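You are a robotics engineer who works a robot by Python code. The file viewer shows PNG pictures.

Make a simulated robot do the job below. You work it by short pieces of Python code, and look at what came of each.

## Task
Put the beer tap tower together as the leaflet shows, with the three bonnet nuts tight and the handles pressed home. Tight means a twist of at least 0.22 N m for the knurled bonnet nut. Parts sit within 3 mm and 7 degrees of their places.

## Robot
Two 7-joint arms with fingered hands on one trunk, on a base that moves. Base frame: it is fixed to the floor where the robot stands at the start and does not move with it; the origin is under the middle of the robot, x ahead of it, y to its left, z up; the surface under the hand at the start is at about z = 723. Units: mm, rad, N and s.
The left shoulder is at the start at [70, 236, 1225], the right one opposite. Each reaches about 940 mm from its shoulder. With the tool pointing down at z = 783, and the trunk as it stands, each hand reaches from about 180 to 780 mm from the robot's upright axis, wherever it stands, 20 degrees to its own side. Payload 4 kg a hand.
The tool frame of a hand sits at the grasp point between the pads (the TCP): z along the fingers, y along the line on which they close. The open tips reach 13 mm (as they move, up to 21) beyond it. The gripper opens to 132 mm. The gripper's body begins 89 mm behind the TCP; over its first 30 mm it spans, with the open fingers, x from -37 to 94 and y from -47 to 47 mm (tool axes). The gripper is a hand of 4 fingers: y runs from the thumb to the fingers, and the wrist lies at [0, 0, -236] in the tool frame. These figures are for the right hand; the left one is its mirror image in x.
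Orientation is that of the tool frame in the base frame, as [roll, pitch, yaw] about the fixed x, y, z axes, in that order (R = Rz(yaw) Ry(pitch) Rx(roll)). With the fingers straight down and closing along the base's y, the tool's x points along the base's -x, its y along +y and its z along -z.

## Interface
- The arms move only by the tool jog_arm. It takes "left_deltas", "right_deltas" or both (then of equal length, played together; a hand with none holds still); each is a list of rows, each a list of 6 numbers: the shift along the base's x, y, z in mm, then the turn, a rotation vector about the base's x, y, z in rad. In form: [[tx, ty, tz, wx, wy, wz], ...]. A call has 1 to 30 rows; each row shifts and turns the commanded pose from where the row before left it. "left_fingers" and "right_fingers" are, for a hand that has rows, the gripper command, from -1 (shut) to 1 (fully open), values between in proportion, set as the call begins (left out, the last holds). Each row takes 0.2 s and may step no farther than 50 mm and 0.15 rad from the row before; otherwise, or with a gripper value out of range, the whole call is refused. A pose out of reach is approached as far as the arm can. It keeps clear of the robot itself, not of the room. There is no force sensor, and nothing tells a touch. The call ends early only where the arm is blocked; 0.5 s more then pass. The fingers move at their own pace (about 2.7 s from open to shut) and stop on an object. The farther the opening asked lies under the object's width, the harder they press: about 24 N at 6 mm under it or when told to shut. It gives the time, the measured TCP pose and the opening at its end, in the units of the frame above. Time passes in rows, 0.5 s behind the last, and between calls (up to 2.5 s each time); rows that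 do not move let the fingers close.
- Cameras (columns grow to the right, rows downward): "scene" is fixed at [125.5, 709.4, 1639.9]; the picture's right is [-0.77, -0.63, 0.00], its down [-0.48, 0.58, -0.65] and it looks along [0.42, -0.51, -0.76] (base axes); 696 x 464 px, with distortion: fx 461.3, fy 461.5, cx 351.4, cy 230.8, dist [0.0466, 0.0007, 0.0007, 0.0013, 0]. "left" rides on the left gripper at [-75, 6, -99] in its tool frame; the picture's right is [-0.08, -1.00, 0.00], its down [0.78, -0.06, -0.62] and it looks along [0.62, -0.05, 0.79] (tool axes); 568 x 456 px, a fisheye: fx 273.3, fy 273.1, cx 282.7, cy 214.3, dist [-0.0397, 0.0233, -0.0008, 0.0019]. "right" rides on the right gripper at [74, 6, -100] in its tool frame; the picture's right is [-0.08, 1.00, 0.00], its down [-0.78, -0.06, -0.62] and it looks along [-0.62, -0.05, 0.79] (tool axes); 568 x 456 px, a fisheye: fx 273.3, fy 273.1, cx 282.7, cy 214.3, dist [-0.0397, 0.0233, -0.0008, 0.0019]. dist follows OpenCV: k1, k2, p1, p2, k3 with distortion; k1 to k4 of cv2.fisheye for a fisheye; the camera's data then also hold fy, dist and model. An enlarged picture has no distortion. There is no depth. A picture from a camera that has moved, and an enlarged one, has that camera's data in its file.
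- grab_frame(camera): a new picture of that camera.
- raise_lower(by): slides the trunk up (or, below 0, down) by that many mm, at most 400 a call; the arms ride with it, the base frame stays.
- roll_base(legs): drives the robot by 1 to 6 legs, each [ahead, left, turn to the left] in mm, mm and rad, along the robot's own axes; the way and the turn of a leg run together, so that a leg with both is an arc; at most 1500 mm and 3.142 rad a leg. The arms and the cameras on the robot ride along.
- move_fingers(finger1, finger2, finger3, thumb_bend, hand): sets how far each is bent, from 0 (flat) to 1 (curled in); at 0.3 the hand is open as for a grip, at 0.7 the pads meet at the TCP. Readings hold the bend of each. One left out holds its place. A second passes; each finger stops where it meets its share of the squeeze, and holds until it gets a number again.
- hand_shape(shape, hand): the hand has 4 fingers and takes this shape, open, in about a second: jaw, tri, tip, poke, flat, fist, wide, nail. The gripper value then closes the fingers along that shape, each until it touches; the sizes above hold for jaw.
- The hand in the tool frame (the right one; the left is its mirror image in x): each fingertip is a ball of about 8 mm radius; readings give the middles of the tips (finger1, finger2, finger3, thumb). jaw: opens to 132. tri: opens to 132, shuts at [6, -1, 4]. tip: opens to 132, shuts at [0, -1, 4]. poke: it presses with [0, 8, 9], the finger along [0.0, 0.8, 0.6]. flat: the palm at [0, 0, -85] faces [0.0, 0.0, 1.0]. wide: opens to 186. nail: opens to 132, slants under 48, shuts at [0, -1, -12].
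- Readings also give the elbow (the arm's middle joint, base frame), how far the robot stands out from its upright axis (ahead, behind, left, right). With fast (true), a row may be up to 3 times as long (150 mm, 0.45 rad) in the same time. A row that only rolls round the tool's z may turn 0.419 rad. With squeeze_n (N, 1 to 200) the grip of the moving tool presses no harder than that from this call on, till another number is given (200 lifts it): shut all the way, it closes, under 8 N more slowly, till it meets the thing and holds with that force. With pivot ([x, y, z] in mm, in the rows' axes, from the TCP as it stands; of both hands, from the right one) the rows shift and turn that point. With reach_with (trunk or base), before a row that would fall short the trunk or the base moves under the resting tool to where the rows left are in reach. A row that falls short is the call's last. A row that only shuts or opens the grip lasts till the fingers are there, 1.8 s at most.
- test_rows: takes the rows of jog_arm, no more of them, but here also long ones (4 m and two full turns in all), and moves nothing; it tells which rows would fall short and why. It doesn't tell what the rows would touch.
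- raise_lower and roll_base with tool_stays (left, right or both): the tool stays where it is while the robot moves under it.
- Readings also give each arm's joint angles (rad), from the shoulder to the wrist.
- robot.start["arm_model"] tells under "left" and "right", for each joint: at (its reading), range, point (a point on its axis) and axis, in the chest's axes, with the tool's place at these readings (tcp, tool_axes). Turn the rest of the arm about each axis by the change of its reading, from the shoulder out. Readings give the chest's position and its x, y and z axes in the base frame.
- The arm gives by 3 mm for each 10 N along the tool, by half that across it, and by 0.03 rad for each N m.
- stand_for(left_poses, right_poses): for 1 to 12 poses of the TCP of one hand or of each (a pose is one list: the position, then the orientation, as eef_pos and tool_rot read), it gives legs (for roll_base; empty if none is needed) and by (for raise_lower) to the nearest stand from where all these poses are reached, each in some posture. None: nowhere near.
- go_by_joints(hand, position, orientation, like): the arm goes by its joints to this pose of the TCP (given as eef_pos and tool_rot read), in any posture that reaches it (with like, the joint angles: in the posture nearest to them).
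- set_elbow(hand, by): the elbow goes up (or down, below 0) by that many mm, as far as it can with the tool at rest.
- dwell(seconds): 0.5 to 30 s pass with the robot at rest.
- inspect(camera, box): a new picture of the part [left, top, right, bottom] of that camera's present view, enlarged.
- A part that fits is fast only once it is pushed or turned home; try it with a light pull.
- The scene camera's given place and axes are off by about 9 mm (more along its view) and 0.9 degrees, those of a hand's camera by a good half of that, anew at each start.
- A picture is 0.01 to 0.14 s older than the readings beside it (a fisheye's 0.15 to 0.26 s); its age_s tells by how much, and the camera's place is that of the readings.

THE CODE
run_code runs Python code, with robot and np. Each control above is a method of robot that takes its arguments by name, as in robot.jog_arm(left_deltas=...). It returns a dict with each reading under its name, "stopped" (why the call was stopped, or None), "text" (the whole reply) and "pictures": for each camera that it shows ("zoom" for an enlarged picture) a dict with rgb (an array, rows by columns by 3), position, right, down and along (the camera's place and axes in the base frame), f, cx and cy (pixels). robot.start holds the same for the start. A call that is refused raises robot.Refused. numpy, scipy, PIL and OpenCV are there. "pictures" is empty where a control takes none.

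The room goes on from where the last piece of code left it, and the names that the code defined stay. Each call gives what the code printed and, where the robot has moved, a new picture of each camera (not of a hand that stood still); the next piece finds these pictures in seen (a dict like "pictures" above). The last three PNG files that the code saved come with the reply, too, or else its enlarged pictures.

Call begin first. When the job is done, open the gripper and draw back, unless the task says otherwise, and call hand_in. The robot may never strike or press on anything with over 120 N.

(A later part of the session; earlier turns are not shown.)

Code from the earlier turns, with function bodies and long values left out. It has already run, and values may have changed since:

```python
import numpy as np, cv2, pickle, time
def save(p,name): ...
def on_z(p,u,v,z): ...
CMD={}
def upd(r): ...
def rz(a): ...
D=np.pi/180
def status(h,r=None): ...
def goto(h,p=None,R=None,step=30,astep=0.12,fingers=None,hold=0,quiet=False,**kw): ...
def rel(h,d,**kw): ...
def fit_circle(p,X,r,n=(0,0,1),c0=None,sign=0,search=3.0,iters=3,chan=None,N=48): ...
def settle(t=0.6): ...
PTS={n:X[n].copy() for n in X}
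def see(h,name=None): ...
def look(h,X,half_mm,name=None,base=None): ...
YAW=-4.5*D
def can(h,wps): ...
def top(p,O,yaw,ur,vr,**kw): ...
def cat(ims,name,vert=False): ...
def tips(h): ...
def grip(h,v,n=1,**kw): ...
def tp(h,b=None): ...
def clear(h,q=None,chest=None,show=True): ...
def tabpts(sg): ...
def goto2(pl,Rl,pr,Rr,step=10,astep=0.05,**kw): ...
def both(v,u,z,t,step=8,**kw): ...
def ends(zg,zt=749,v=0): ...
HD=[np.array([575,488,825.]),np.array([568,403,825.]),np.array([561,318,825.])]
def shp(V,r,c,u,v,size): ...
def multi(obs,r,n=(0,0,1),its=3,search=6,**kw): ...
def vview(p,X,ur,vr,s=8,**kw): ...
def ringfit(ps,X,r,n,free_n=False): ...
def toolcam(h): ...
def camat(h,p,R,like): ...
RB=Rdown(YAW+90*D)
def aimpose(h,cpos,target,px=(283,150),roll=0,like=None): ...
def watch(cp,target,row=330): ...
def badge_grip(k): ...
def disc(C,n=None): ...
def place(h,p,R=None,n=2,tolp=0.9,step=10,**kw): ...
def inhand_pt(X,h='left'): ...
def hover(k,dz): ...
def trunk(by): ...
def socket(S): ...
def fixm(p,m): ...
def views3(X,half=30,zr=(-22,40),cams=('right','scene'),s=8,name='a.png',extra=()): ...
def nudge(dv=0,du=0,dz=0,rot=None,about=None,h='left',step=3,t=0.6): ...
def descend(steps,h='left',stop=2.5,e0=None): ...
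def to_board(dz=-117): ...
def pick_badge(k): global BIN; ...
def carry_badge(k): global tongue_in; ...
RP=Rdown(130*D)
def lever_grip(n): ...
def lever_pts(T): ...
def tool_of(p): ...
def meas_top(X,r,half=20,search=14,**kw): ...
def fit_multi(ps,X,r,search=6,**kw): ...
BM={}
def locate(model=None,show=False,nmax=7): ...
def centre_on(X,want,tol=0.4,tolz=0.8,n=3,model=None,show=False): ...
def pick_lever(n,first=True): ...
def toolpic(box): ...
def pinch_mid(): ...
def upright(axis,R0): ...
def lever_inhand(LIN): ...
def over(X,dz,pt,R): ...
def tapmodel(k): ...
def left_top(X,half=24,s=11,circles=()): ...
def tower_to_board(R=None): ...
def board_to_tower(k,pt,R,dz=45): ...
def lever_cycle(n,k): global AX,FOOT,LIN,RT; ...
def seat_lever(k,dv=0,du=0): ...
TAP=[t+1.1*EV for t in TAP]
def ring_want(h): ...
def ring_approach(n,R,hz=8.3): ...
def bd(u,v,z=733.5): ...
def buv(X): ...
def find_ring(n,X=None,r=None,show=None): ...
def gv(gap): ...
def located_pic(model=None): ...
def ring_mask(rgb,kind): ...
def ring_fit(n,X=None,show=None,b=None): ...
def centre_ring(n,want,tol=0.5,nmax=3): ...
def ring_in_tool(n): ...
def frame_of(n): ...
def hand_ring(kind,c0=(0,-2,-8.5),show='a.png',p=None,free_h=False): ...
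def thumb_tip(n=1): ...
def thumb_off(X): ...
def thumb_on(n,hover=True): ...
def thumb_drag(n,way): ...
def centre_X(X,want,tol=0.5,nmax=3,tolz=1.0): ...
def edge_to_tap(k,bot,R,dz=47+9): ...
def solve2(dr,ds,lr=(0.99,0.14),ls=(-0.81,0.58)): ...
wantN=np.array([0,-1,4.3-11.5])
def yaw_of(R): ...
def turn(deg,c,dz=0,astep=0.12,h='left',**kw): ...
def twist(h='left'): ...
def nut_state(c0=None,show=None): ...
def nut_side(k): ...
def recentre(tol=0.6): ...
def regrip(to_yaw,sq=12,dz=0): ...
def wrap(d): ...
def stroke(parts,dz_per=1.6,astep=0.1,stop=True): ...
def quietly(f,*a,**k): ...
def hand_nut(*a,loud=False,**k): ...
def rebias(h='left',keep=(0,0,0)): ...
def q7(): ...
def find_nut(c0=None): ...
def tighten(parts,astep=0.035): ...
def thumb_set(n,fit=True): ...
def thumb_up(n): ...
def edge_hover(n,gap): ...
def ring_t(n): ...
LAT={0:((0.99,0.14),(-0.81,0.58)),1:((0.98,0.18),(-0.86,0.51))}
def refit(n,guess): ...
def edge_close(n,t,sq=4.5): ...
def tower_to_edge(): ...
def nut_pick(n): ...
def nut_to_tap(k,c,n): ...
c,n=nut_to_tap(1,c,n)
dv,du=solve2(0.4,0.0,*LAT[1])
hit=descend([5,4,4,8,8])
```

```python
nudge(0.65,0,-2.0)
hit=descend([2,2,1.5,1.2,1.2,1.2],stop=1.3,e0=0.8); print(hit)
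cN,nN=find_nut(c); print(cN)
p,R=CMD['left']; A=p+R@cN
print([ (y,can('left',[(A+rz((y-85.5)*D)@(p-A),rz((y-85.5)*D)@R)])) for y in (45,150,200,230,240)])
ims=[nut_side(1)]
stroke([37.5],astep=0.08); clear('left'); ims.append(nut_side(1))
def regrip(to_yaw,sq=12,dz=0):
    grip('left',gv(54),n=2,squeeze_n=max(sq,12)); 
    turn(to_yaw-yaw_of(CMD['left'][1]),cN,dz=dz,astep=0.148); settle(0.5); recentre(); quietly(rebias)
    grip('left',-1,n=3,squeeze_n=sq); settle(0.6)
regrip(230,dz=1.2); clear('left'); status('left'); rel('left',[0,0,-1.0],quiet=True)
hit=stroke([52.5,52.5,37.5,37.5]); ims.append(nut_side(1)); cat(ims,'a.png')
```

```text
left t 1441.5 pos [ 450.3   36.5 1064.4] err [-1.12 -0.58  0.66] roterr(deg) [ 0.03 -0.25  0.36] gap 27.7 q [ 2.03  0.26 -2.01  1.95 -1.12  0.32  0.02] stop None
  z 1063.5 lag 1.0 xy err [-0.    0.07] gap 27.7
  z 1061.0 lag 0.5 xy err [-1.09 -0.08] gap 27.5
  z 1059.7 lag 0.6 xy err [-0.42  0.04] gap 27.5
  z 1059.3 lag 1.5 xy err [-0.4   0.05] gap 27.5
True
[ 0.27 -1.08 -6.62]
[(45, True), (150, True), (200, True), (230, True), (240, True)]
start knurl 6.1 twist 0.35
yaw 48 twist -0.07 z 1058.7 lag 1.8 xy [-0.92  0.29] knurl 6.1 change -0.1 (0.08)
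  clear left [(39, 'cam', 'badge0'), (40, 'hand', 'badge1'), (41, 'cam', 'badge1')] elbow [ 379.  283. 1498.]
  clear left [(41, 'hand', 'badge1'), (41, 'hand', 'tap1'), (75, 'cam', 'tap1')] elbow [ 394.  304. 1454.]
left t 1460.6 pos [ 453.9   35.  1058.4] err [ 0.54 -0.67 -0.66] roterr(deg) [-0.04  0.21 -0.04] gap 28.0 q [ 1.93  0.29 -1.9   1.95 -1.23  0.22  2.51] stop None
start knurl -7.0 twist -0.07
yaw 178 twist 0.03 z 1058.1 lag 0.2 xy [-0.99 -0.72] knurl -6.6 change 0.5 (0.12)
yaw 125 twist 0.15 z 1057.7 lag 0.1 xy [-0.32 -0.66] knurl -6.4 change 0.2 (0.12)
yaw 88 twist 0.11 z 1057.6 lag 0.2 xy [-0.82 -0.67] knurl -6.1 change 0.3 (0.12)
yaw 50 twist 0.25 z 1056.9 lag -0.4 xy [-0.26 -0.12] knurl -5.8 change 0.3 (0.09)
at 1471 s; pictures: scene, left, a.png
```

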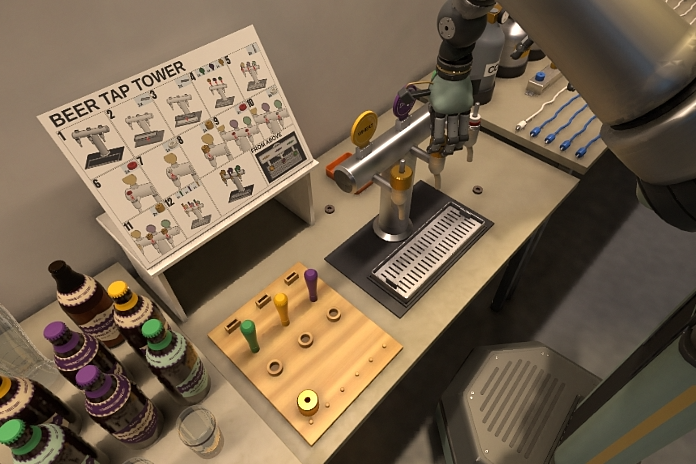

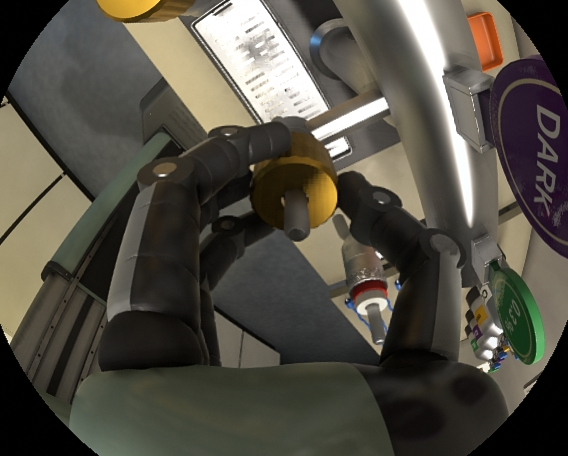

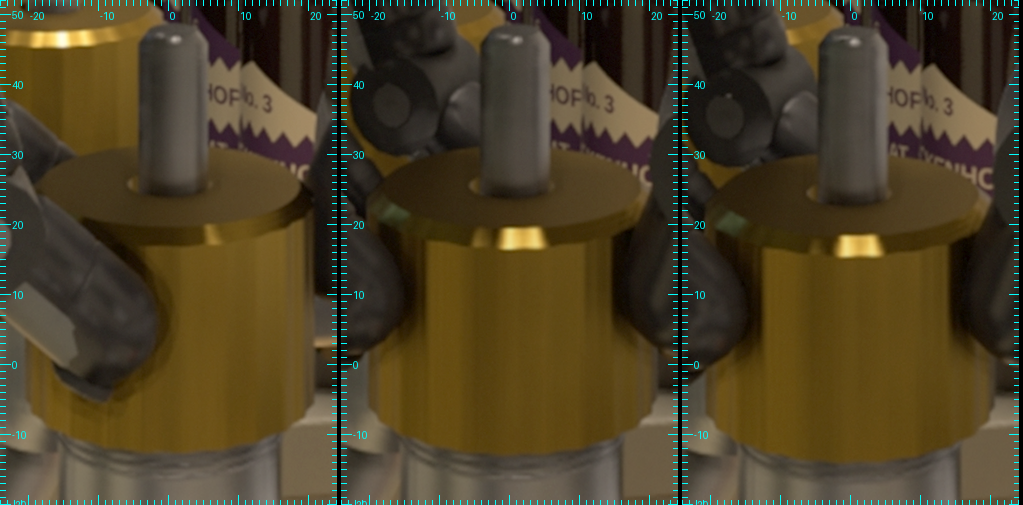

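```python
ims=[ims[-1]]
for i in range(5):
    regrip(230); rel('left',[0,0,-0.4],quiet=True)
    hit=stroke([52.5,52.5,37.5,37.5] if i<3 else [37.5,37.5,37.5,22.5,22.5,22.5],dz_per=1.5); ims.append(nut_side(1))
    if hit: break
cat(ims,'a.png'); print(i,hit)
```

```text
start knurl -6.2 twist -0.04
yaw 178 twist 0.21 z 1057.7 lag 0.3 xy [-1.44  0.19] knurl -6.3 change -0.1 (0.12)
yaw 125 twist 0.03 z 1057.5 lag 0.2 xy [-0.83 -0.97] knurl -6.3 change 0.1 (0.12)
yaw 88 twist -0.16 z 1056.3 lag -0.8 xy [-0.78  0.09] knurl -6.1 change 0.2 (0.13)
yaw 50 twist 0.31 z 1057.1 lag 0.2 xy [ 0.01 -0.05] knurl -5.3 change 0.8 (0.11)
start knurl -6.3 twist -0.01
yaw 178 twist 0.24 z 1056.8 lag -0.8 xy [-0.05  0.12] knurl -6.0 change 0.2 (0.12)
yaw 125 twist 0.03 z 1057.3 lag -0.1 xy [ 0.21 -0.21] knurl -5.8 change 0.2 (0.12)
yaw 87 twist -0.01 z 1056.4 lag -0.9 xy [-0.18  0.43] knurl -5.6 change 0.2 (0.12)
yaw 50 twist -0.03 z 1057.0 lag -0.2 xy [-0.14 -0.78] knurl -5.3 change 0.3 (0.10)
start knurl -5.8 twist -0.32
yaw 178 twist -0.03 z 1057.3 lag 0.5 xy [ 0.75 -1.13] knurl -6.0 change -0.2 (0.12)
yaw 125 twist -0.16 z 1056.7 lag 0.1 xy [-0.15 -1.44] knurl -5.8 change 0.2 (0.12)
yaw 87 twist -0.31 z 1055.6 lag -0.8 xy [-0.32 -0.77] knurl -5.9 change -0.1 (0.12)
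yaw 50 twist -0.26 z 1056.3 lag 0.1 xy [-0.72 -0.36] knurl -5.0 change 0.9 (0.11)
start knurl -5.3 twist -0.06
yaw 193 twist -0.36 z 1056.6 lag 0.4 xy [ 0.11 -0.54] knurl -5.5 change -0.2 (0.12)
yaw 155 twist -0.43 z 1056.4 lag 0.4 xy [ 0.32 -0.6 ] knurl -5.4 change 0.1 (0.12)
yaw 118 twist -0.38 z 1055.8 lag -0.1 xy [-0.47 -0.71] knurl -5.1 change 0.3 (0.08)
yaw 95 twist -0.40 z 1056.2 lag 0.4 xy [-0.39 -1.35] knurl -5.2 change -0.1 (0.12)
yaw 73 twist -0.42 z 1056.2 lag 0.5 xy [-0.49 -0.29] knurl -4.8 change 0.4 (0.11)
yaw 50 twist -0.26 z 1056.1 lag 0.5 xy [-0.57 -0.88] knurl -4.9 change -0.2 (0.09)
start knurl -5.2 twist -0.36
yaw 193 twist -0.28 z 1053.9 lag -1.1 xy [ 1.14 -1.23] knurl -5.4 change -0.2 (0.13)
yaw 155 twist -0.18 z 1054.3 lag -0.6 xy [ 0.28 -1.22] knurl -5.7 change -0.3 (0.12)
yaw 118 twist -0.14 z 1054.4 lag -0.3 xy [-0.94 -0.47] knurl -7.2 change -1.5 (0.12)
yaw 95 twist 0.14 z 1054.7 lag 0.0 xy [-0.14 -0.84] knurl 6.1 change -1.7 (0.12)
yaw 73 twist 0.42 z 1054.2 lag -0.3 xy [-0.21 -1.34] knurl 2.3 change -3.8 (0.12)
4 True
at 1582 s; pictures: scene, left
```

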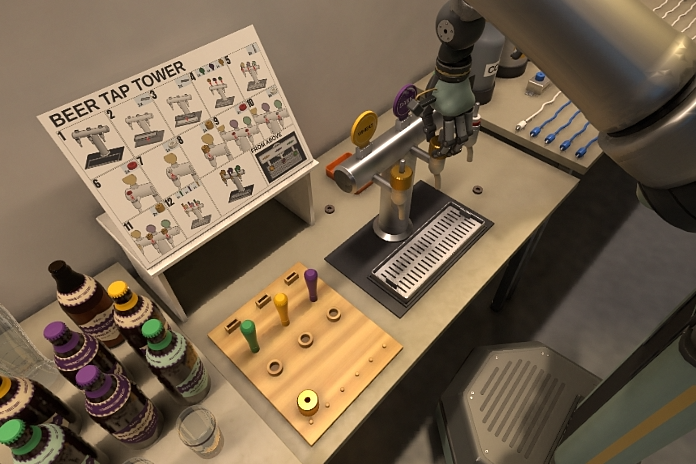

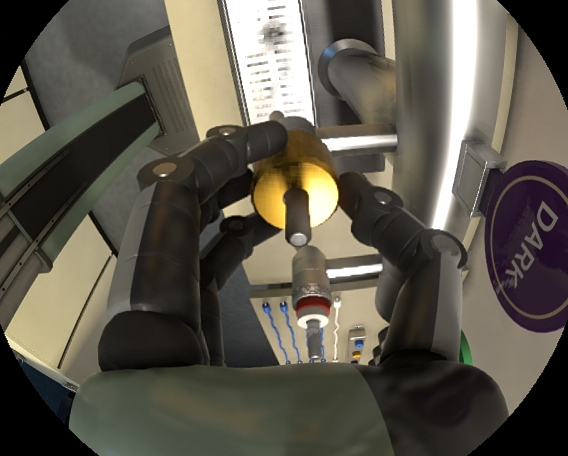

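```python
def final_tight(sq=17,target=0.9,nmax=12,yaw0=150):
    grip('left',gv(54),n=2,squeeze_n=12); tws=[]
    d=yaw0-yaw_of(CMD['left'][1]); turn(d-15,cN,astep=0.14); settle(0.5); tws.append(twist()[2])
    for d_ in (5,5,5):
        turn(d_,cN); settle(0.5); tws.append(twist()[2])
    recentre(); quietly(rebias); base=np.mean(tws); print('free twist',np.round(tws,2))
    grip('left',-1,n=3,squeeze_n=sq); settle(0.6)
    c=find_nut()[0]; ph=nut_state(c)['ph']; T=[]
    for i in range(nmax):
        turn(-4,cN,astep=0.035); settle(0.5); c=find_nut(c)[0]; s=nut_state(c); dph=wrap(s['ph']-ph); ph=s['ph']; T.append(twist()[2]-base)
        print('yaw %.0f give %.2f deg = %.2f Nm; nut turned %.1f of 4'%(yaw_of(CMD['left'][1]),T[-1],T[-1]*D/0.03,4+dph),'nut',c)
        if len(T)>=3 and np.mean(T[-3:])>target: break
    return T
T=final_tight(); save(nut_side(1),'a.png')
```

```text
free twist [-0.14 -0.17 -0.62 -0.38]
yaw 146 give 0.65 deg = 0.38 Nm; nut turned 0.6 of 4 nut [ 0.22 -1.89 -7.41]
yaw 142 give 0.61 deg = 0.36 Nm; nut turned 1.0 of 4 nut [ 0.04 -1.9  -7.47]
yaw 138 give 0.95 deg = 0.56 Nm; nut turned 0.6 of 4 nut [-0.32 -1.84 -7.33]
yaw 134 give 0.99 deg = 0.58 Nm; nut turned 3.2 of 4 nut [-0.5  -1.37 -7.45]
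yaw 130 give 0.98 deg = 0.57 Nm; nut turned 3.1 of 4 nut [-0.64 -1.34 -7.33]
at 1599 s; pictures: scene, left, a.png
```

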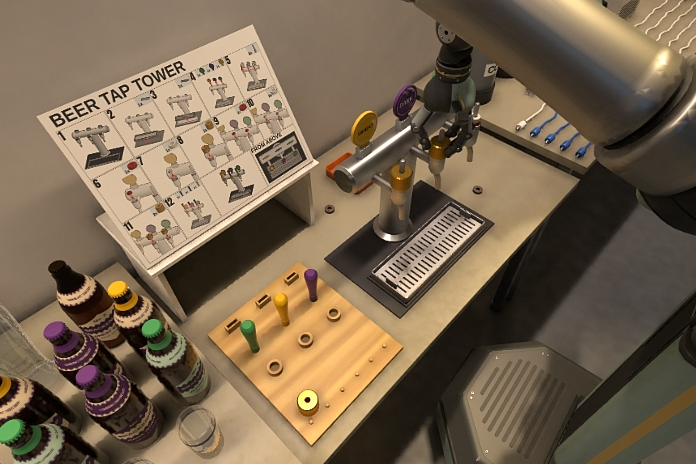

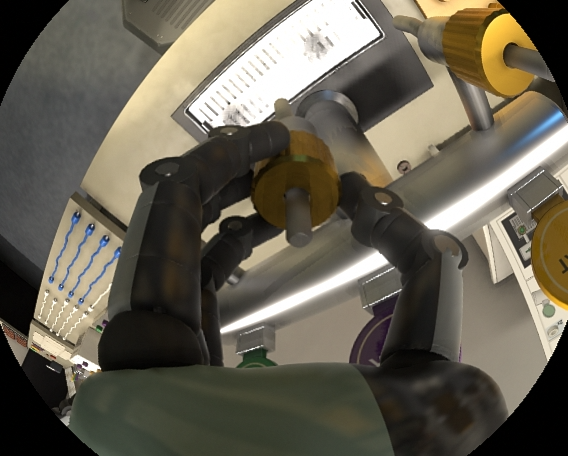

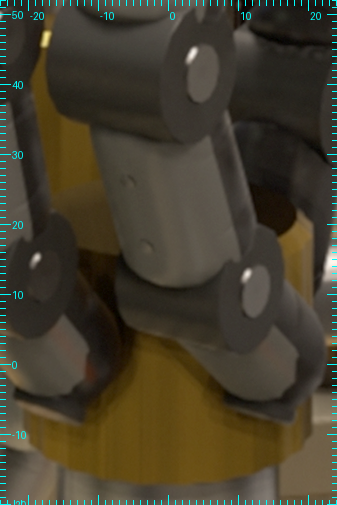

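```python
grip('left',gv(56),n=2,squeeze_n=12); settle(0.5); print('free twist',twist())
turn(85.5-yaw_of(CMD['left'][1]),cN); rel('left',[0,0,65],step=14,quiet=True); settle(0.5); status('left')
views3(TAP[1],half=28,zr=(-24,54),s=8,name='c.png')
tower_to_board(RB); print(can('left',[(PTS['N1']-RB@wantN,RB)]))
save(see('left'),'a.png')
```

```text
free twist [-0.    0.2  -0.21]
left t 1605.7 pos [ 450.    34.9 1120. ] err [-1.3  -0.93  0.72] roterr(deg) [ 0.01  0.15 -0.27] gap 56.8 q [ 2.24  0.23 -2.08  1.96 -1.01  0.49  0.04] stop None
right right = v 0.98 u 0.18 elev 21
scene right = v -0.86 u 0.51 elev 39
left t 1610.7 pos [480.2 402.1 980. ] err [0.2 2.1 0. ] roterr(deg) [-0.11  0.04 -0.15] gap 56.8 q [ 1.96  1.09 -2.26  1.83 -1.2   0.09 -0.95] stop None
True
at 1611 s; pictures: scene, left, c.png, a.png
```

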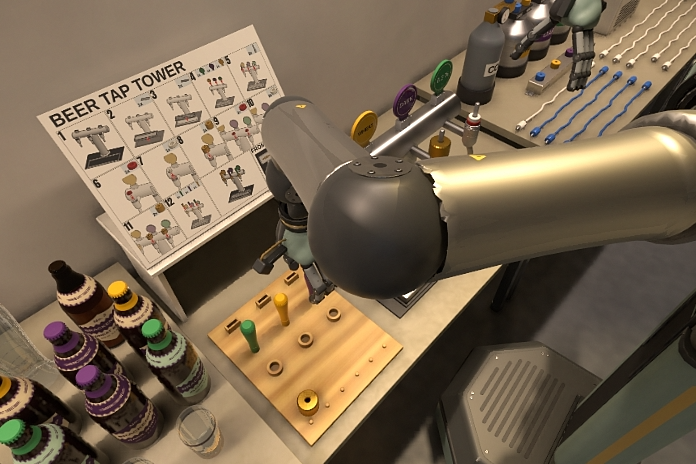

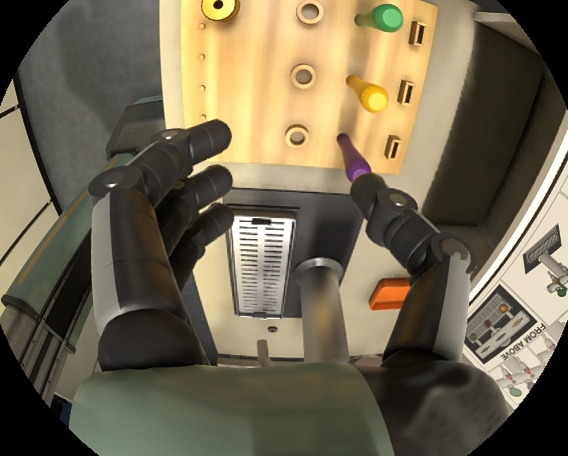

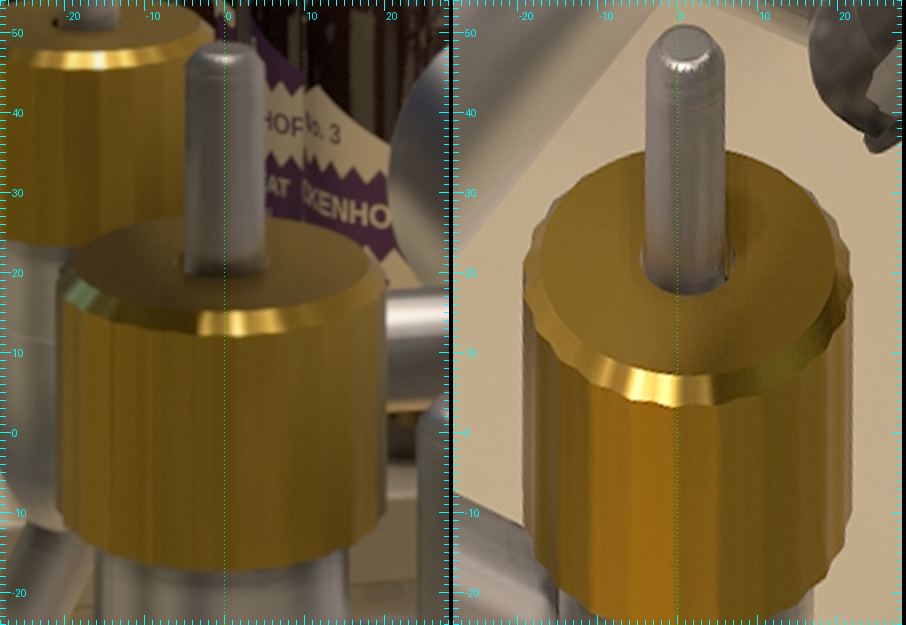

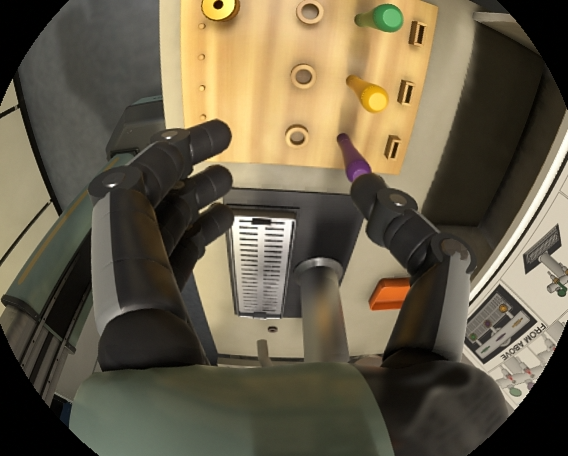

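```python
b=see('scene')
for nm,uv,z in (('glass base',(200,440),723),('glass top',(198,424),840),('bottle base',(188,385),723),('bottle cap',(153,330),950)):
    print(nm,on_z(b,*uv,z))
p=see('left'); 
look('scene',np.array([450,610,780.]),170,name='a.png')
```

```text
glass base [526.03 681.86 723.  ]
glass top [498.37 670.74 840.  ]
bottle base [628.77 630.08 723.  ]
bottle cap [626.83 625.44 950.  ]
at 1611 s; pictures: a.png
```

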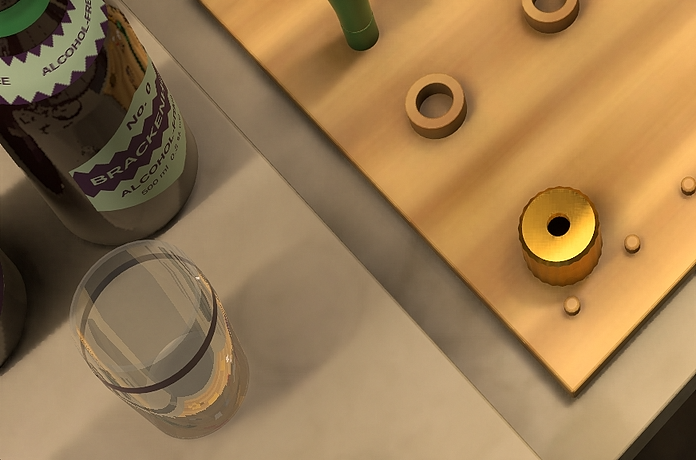

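```python
c,n=nut_pick('N1')
c,n=nut_to_tap(2,c,n)
```

```text
rebiased [404.3  509.26 788.18]
jaw gap 55.5 bend [0.53, 0.53, 0.53, 0.53] [[-22.9, 36.4, 5.0], [0.2, 35.3, 4.5], [22.9, 35.9, 4.7], [-0.5, -37.0, 3.8]]
  locate [('N1', 0.01)] shift [ 0.46  0.19 -0.08] [ 0.01 -0.02  0.01]
  in tool [-0.92 -1.   25.68]
  locate [('N1', 0.01)] shift [ 0.29  0.68 -0.28] [ 0.03 -0.01  0.01]
  in tool [ 0.27 -0.82 24.86]
  locate [('N1', 0.0)] shift [ 0.12  0.13 -0.08] [ 0.01 -0.    0.  ]
  in tool [ 0.24 -1.26 -5.25]
  locate [('N1', 0.01)] shift [-0.21  0.15 -0.11] [ 0.01  0.01 -0.  ]
  in tool [ 0.11 -1.07 -6.17]
jaw gap 28.1 bend [0.67, 0.59, 0.67, 0.59] [[-23.1, 13.1, 5.4], [-0.1, 26.5, 4.5], [23.4, 13.0, 5.1], [-0.5, -27.8, 2.9]]
jaw gap 28.1 bend [0.67, 0.59, 0.67, 0.59] [[-23.1, 13.1, 5.4], [-0.1, 26.5, 4.5], [23.4, 13.0, 5.1], [-0.5, -27.8, 2.9]]
  nut top [-0.23  0.15 -7.22] axis tilt deg [-0.18 -0.72] median res 0.015
left t 1638.2 pos [ 442.9  -82.8 1115.5] err [-0.13  0.93 -0.47] roterr(deg) [ 0.06  0.34 -0.5 ] gap 27.6 q [ 2.09 -0.04 -1.89  1.69 -1.16  0.49  0.08] stop None
jaw gap 27.6 bend [0.67, 0.59, 0.67, 0.59] [[-23.1, 13.1, 5.4], [-0.1, 26.5, 4.5], [23.4, 13.0, 5.1], [-0.9, -27.9, 3.9]]
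nut [-0.15 -0.14 -7.04] axis in base [ -0.23  -0.27 -57.29]
right right = v 0.96 u 0.26 elev 20
scene right = v -0.90 u 0.44 elev 33
at 1638 s; pictures: scene, left, b.png, a.png
```

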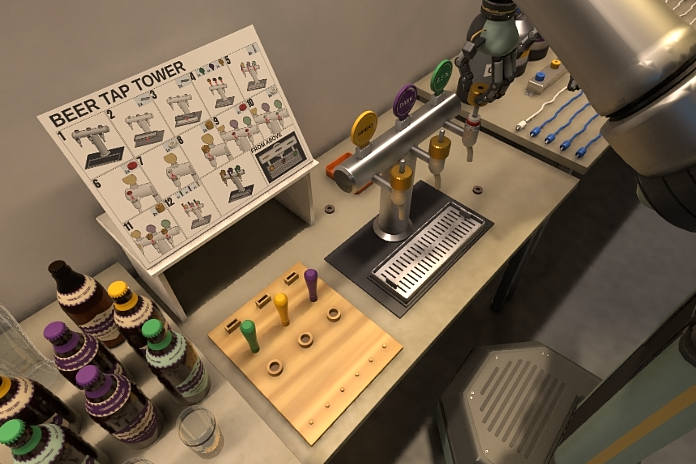

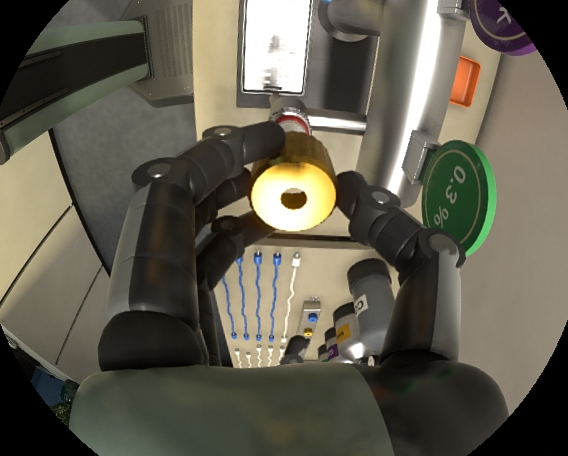

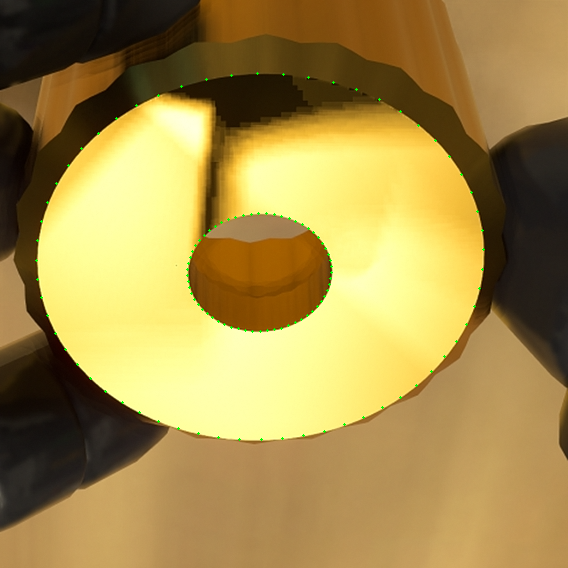

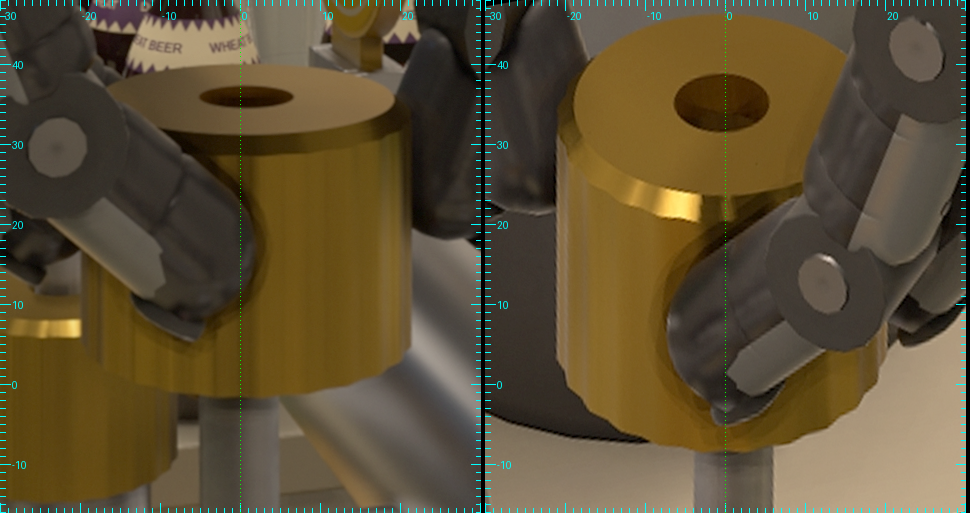

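```python
dv,du=solve2(0.95,-1.5,*LAT[2])
nudge(dv,du,-21,step=6)
hit=descend([5,4,4,8,7.5]); print(hit); tips('left')
views3(TAP[2],half=28,zr=(-20,52),s=8)
```

```text
part is off by v 1.23 u -0.89
left t 1640.0 pos [ 443.5  -83.7 1095.9] err [1.76 0.82 0.93] roterr(deg) [ 0.06  0.34 -0.5 ] gap 27.6 q [ 2.07 -0.05 -1.92  1.7  -1.13  0.46  0.1 ] stop None
  z 1091.1 lag 0.5 xy err [2.89 1.36] gap 27.6
  z 1086.5 lag -0.0 xy err [1.56 0.96] gap 27.6
  z 1082.2 lag -0.3 xy err [1.2  0.43] gap 27.6
  z 1074.1 lag -0.5 xy err [1.87 0.86] gap 27.6
  z 1067.7 lag 0.6 xy err [1.14 2.3 ] gap 27.6
False
jaw gap 27.6 bend [0.67, 0.59, 0.67, 0.59] [[-23.1, 13.1, 5.4], [-0.1, 26.5, 4.5], [23.4, 13.0, 5.1], [-0.9, -27.9, 3.9]]
right right = v 0.96 u 0.26 elev 29
scene right = v -0.90 u 0.44 elev 36
at 1647 s; pictures: scene, left, a.png
```

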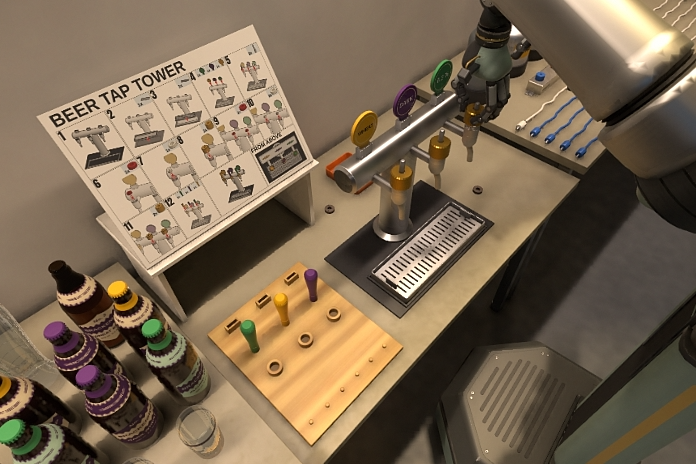

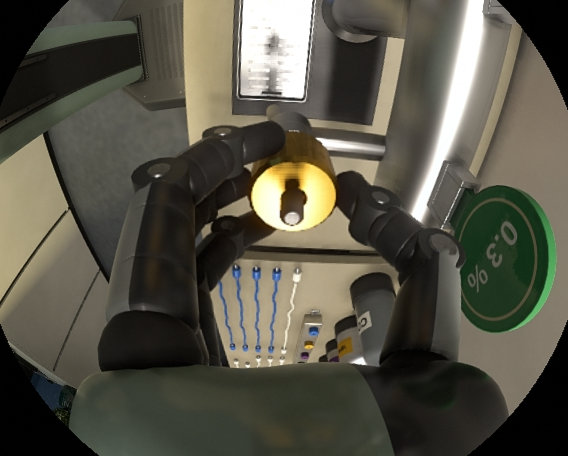

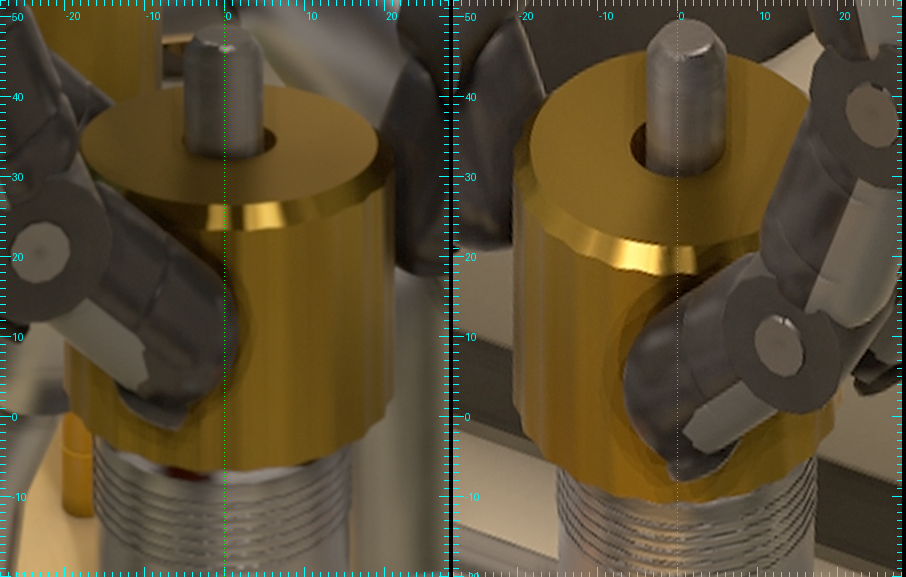

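```python
dv,du=solve2(0.85,-1.0,*LAT[2])
nudge(dv,du,-2.0)
hit=descend([2,2,1.5,1.2,1.2,1.2,1.0],stop=1.3,e0=0.7); print(hit)
cN,nN=find_nut(c); print(cN)
p,R=CMD['left']; A=p+R@cN
print([ (y,can('left',[(A+rz((y-85.5)*D)@(p-A),rz((y-85.5)*D)@R)])) for y in (45,150,200,225,235)])
ims=[nut_side(2)]
stroke([37.5],astep=0.08); clear('left'); ims.append(nut_side(2))
regrip(228,dz=1.2); clear('left'); status('left'); rel('left',[0,0,-1.0],quiet=True)
hit=stroke([52.5,52.5,37.5,37.5]); ims.append(nut_side(2)); cat(ims,'a.png')
```

```text
part is off by v 0.97 u -0.30
left t 1647.8 pos [ 442.2  -83.6 1065.2] err [1.45 1.14 0.73] roterr(deg) [ 0.06  0.34 -0.5 ] gap 27.6 q [ 2.01 -0.06 -1.96  1.7  -1.1   0.4   0.11] stop None
  z 1064.4 lag 1.2 xy err [1.19 1.73] gap 27.6
  z 1060.9 lag -0.2 xy err [1.22 1.7 ] gap 27.6
  z 1060.6 lag 0.9 xy err [1.28 1.78] gap 27.6
  z 1059.1 lag 0.7 xy err [1.79 1.34] gap 27.4
  z 1059.1 lag 1.9 xy err [1.69 1.38] gap 27.4
True
[-0.09 -0.08 -7.43]
[(45, True), (150, True), (200, True), (225, True), (235, True)]
start knurl -5.1 twist -0.51
yaw 48 twist -0.42 z 1058.5 lag 2.1 xy [1.84 1.42] knurl -5.8 change -0.7 (0.12)
  clear left [(39, 'cam', 'badge2'), (39, 'hand', 'badge2'), (40, 'cam', 'badge1')] elbow [ 376.  167. 1498.]
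  clear left [(41, 'hand', 'badge2'), (41, 'hand', 'tap2'), (75, 'cam', 'tap2')] elbow [ 399.  190. 1453.]
left t 1666.7 pos [ 442.4  -85.2 1057.8] err [-0.59 -1.38 -0.77] roterr(deg) [-0.07  0.14 -0.79] gap 28.1 q [ 1.92 -0.03 -1.86  1.7  -1.22  0.29  2.56] stop None
start knurl -6.3 twist -0.76
yaw 175 twist -0.32 z 1057.8 lag 0.4 xy [0.13 0.65] knurl 7.1 change -1.6 (0.12)
yaw 123 twist -0.43 z 1057.6 lag 0.5 xy [0.46 1.11] knurl 6.2 change -0.9 (0.11)
yaw 85 twist -0.28 z 1056.7 lag -0.3 xy [-0.05  0.61] knurl 5.9 change -0.2 (0.11)
yaw 48 twist -0.37 z 1057.5 lag 0.7 xy [-0.25  0.57] knurl 6.1 change 0.1 (0.11)
at 1678 s; pictures: scene, left, a.png
```

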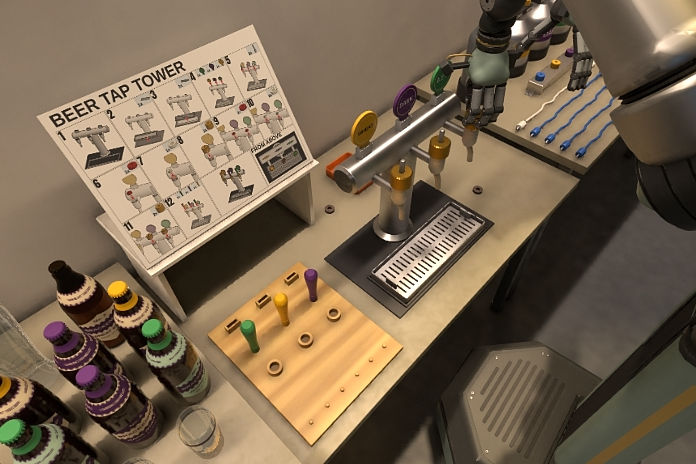

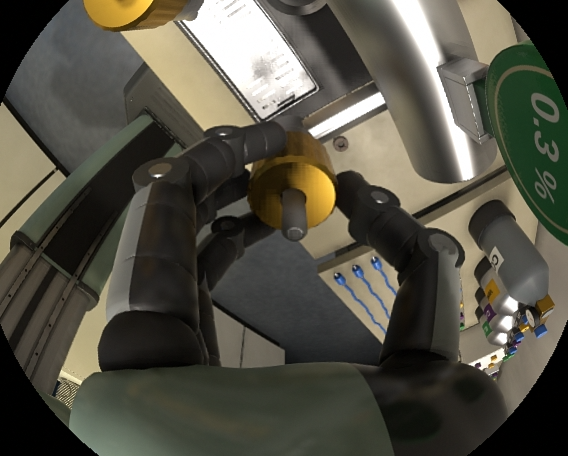

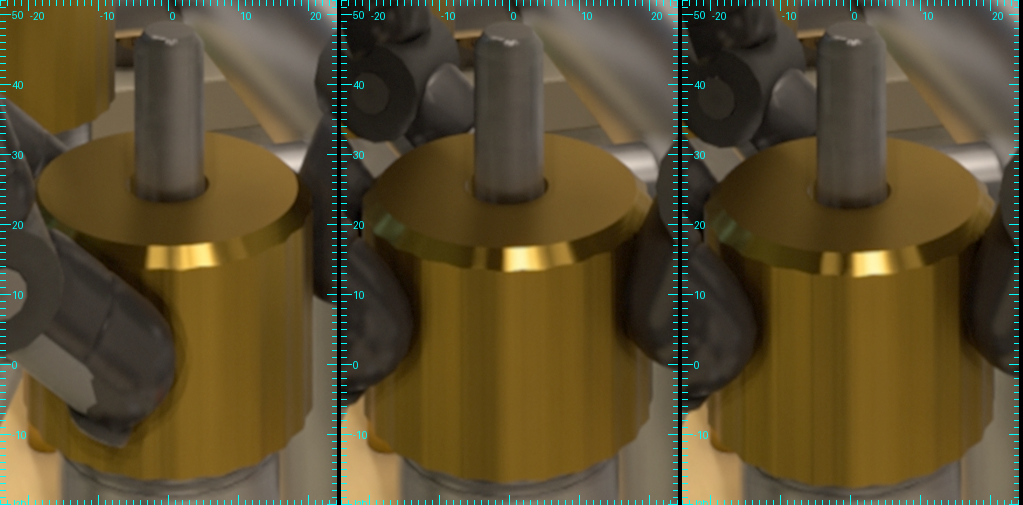

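```python
ims=[ims[-1]]
for i in range(5):
    if i==0:
        grip('left',gv(54),n=2,squeeze_n=12); R=CMD['left'][1]; c_new=np.array([0.2,-1.2,-6.8]); rel('left',R@(cN-c_new),quiet=True); cN=c_new
    regrip(228); rel('left',[0,0,-0.4],quiet=True)
    hit=stroke([52.5,52.5,37.5,37.5] if i<3 else [37.5,37.5,37.5,22.5,22.5,22.5],dz_per=1.5); ims.append(nut_side(2))
    if hit: break
cat(ims,'c.png'); print(i,hit)
```

```text
start knurl 5.3 twist -0.45
yaw 175 twist -0.49 z 1059.0 lag 0.9 xy [0.25 0.1 ] knurl 4.6 change -0.7 (0.06)
yaw 123 twist -0.70 z 1058.3 lag 0.4 xy [-0.36  0.14] knurl 4.1 change -0.5 (0.10)
yaw 85 twist -0.38 z 1057.8 lag 0.1 xy [0.77 0.08] knurl 3.4 change -0.6 (0.09)
yaw 48 twist -0.54 z 1057.7 lag 0.2 xy [ 1.07 -0.43] knurl 4.1 change 0.7 (0.09)
start knurl 3.8 twist -0.83
yaw 175 twist -0.71 z 1056.4 lag -0.1 xy [0.1  0.54] knurl 3.0 change -0.8 (0.10)
yaw 123 twist -0.84 z 1057.1 lag 0.9 xy [0.58 0.48] knurl 3.2 change 0.2 (0.11)
yaw 85 twist -0.32 z 1056.7 lag 0.6 xy [1.28 1.2 ] knurl 2.6 change -0.5 (0.12)
yaw 48 twist -0.48 z 1055.6 lag -0.4 xy [0.98 0.33] knurl 3.1 change 0.4 (0.09)
start knurl 1.9 twist -0.64
yaw 176 twist -0.52 z 1056.2 lag -0.0 xy [0.12 0.11] knurl 1.5 change -0.5 (0.10)
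yaw 123 twist -0.39 z 1055.7 lag -0.3 xy [-0.02  0.17] knurl 1.5 change 0.1 (0.10)
yaw 86 twist -0.80 z 1056.2 lag 0.3 xy [-0.95  0.67] knurl 1.1 change -0.5 (0.12)
yaw 48 twist -0.63 z 1056.5 lag 0.8 xy [-0.04  0.83] knurl 0.9 change -0.2 (0.10)
start knurl 0.7 twist -0.77
yaw 191 twist -0.53 z 1055.8 lag -0.1 xy [-0.04 -1.6 ] knurl 0.1 change -0.5 (0.08)
yaw 153 twist -0.72 z 1055.9 lag 0.1 xy [-0.36 -1.85] knurl 0.5 change 0.3 (0.11)
yaw 116 twist -0.88 z 1056.0 lag 0.3 xy [ 0.45 -0.87] knurl 0.4 change -0.1 (0.11)
yaw 93 twist -0.50 z 1055.3 lag -0.2 xy [ 0.51 -1.22] knurl 0.2 change -0.2 (0.12)
yaw 71 twist -0.66 z 1055.0 lag -0.4 xy [ 0.54 -1.14] knurl 0.1 change -0.1 (0.12)
yaw 48 twist -0.70 z 1054.7 lag -0.6 xy [ 0.56 -1.28] knurl -0.1 change -0.2 (0.12)
start knurl 0.4 twist -0.63
yaw 190 twist -0.86 z 1055.8 lag 0.8 xy [-1.09 -0.99] knurl -1.0 change -1.4 (0.13)
yaw 153 twist -0.78 z 1055.3 lag 0.4 xy [-0.66 -0.19] knurl -1.0 change -0.0 (0.12)
yaw 115 twist -0.65 z 1055.2 lag 0.4 xy [-1.6   0.44] knurl -2.1 change -1.1 (0.12)
yaw 93 twist -0.30 z 1054.9 lag 0.3 xy [-1.08  0.31] knurl -4.0 change -1.9 (0.13)
yaw 70 twist -0.06 z 1055.2 lag 0.6 xy [-1.16 -0.32] knurl 7.2 change -3.8 (0.13)
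4 True
at 1793 s; pictures: scene, left
```

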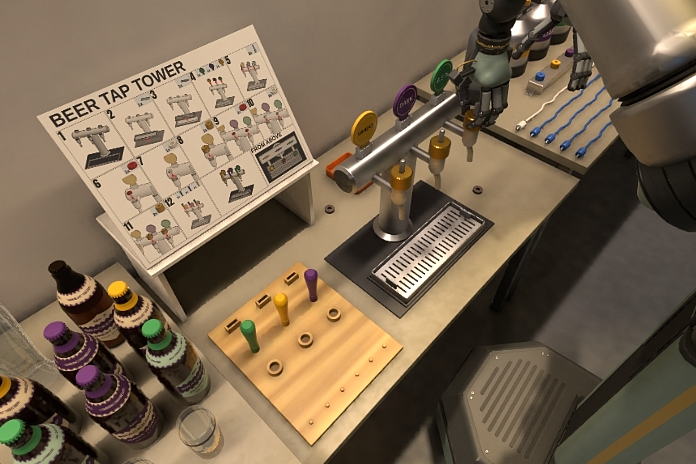

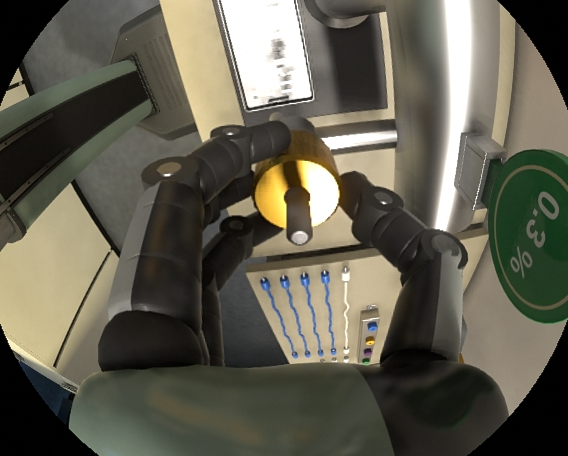

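```python
T=final_tight()
grip('left',gv(56),n=2,squeeze_n=12); settle(0.5); print('free twist',twist())
turn(85.5-yaw_of(CMD['left'][1]),cN); rel('left',[0,0,65],step=14,quiet=True); settle(0.5); status('left')
views3(TAP[2],half=28,zr=(-24,54),s=8,name='a.png')
```

```text
free twist [-0.65 -1.   -0.86 -0.75]
yaw 146 give 0.41 deg = 0.24 Nm; nut turned 0.5 of 4 nut [ 0.77 -1.35 -6.81]
yaw 142 give 0.62 deg = 0.36 Nm; nut turned 0.6 of 4 nut [ 0.49 -1.38 -6.72]
yaw 138 give 0.73 deg = 0.42 Nm; nut turned 1.0 of 4 nut [ 0.31 -1.33 -6.59]
yaw 134 give 0.91 deg = 0.53 Nm; nut turned 2.7 of 4 nut [ 0.2  -1.18 -6.87]
yaw 130 give 0.77 deg = 0.45 Nm; nut turned 2.8 of 4 nut [ 0.   -1.13 -6.88]
yaw 126 give 0.98 deg = 0.57 Nm; nut turned 3.6 of 4 nut [ 0.05 -1.62 -6.71]
yaw 122 give 0.94 deg = 0.55 Nm; nut turned 3.0 of 4 nut [ 0.04 -1.61 -6.6 ]
yaw 118 give 0.79 deg = 0.46 Nm; nut turned 2.7 of 4 nut [-0.24 -1.87 -6.57]
free twist [ 0.23  0.28 -0.86]
left t 1821.5 pos [ 439.1  -84.9 1120.2] err [-1.6  -2.75  0.03] roterr(deg) [ 0.23  0.21 -0.61] gap 56.7 q [ 2.29 -0.1  -2.09  1.74 -0.86  0.62  0.22] stop None
right right = v 0.96 u 0.26 elev 29
scene right = v -0.90 u 0.44 elev 36
at 1822 s; pictures: scene, left, a.png
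```

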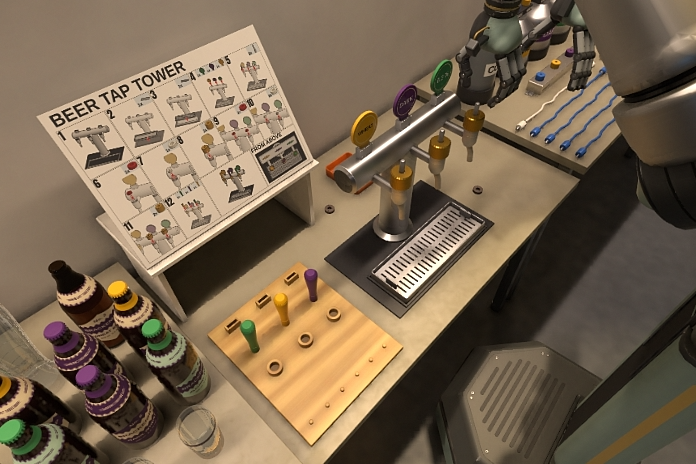

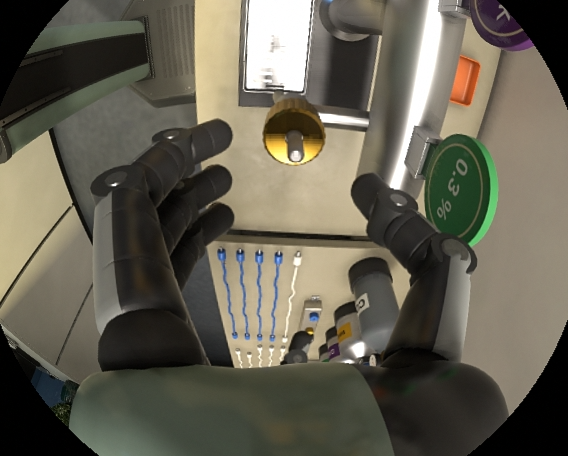

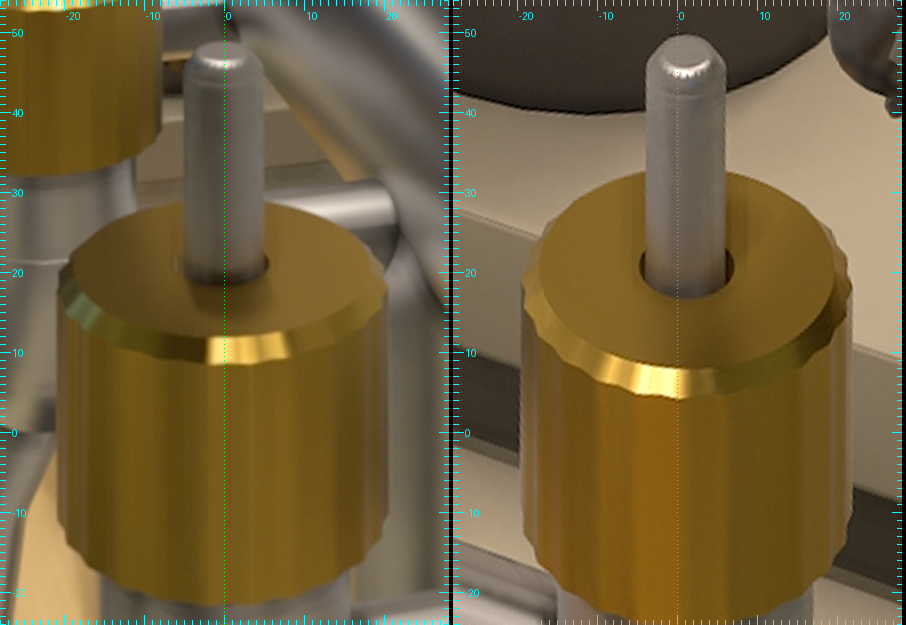

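```python
HD=[np.array(h_,float) for h_ in HD]; wantH=np.array([0,-1,-11.0])
print([can('left',[(HD[i]-R_@wantH,R_),(HD[i]-R_@wantH+[0,0,130],R_)]) for i,R_ in ((0,RP),(1,RB),(2,RB))])
print([can('left',[(TAP[k]+[0,0,dz],RB)]) for k in range(3) for dz in (110,160,185)])
tower_to_board(RP); rebias()
upd(robot.hand_shape(shape='tip',hand='left')); grip('left',gv(46),n=2,squeeze_n=15)
def handle_hover(i,R):
    gp=HD[i]-R@wantH
    goto('left',gp+[0,0,110],R,quiet=True); goto('left',gp+[0,0,35],R,step=20,quiet=True); settle(0.6); status('left'); tips('left')
    return handle_top(i)
def handle_top(i,X=None,show='a.png'):
    X=HD[i] if X is None else X
    b=see('left'); p=look('left',X,24,base=b); pxmm=p['f']/np.linalg.norm(X-p['position'])
    cc,s_,rms=fit_circle(p,X,8.8,search=2.0*pxmm,iters=7,N=72,sign=0); Y=on_z(p,*cc,X[2]); a,R=tool_of(b); t=R.T@(Y-a)
    print('  top',Y,'moved',Y-X,'r %.2f rms %.3f'%(s_*8.8,rms/pxmm),'in tool',t)
    save(top(p,Y,YAW,(-20,20),(-20,20),s=12,tick=1,lab=10,gamma=.8,lines=[[(q*np.cos(t_),q*np.sin(t_)) for t_ in np.linspace(0,2*np.pi,40)] for q in (8.8,)]),show)
    return t
t=handle_hover(0,RP)
```

```text
[True, True, True]
[True, True, True, True, True, True, True, True, True]
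left t 1827.2 pos [480.1 397.4 978.5] err [ 0.1 -2.6 -1.5] roterr(deg) [ 0.06  0.47 -1.05] gap 56.7 q [ 1.94  1.08 -2.24  1.83 -1.2   0.09 -0.19] stop None
rebiased [480.85 397.78 979.17]
left t 1836.1 pos [571.9 493.2 861.2] err [-1.12  0.82 -0.07] roterr(deg) [ 0.06  0.47 -1.05] gap 46.2 q [ 1.53  0.84 -2.18  1.07 -0.99  0.27 -0.58] stop None
tip gap 46.2 bend [0.01, 0.56, 0.01, 0.56] [[-23.3, 102.6, -12.5], [0.3, 30.2, 4.9], [23.0, 102.7, -12.2], [0.1, -32.3, 3.7]]
  top [573.67 492.91 837.27] moved [-0.11 -0.11  0.  ] r 8.82 rms 0.066 in tool [ 0.68 -1.14 23.25]
at 1836 s; pictures: scene, left, a.png
```

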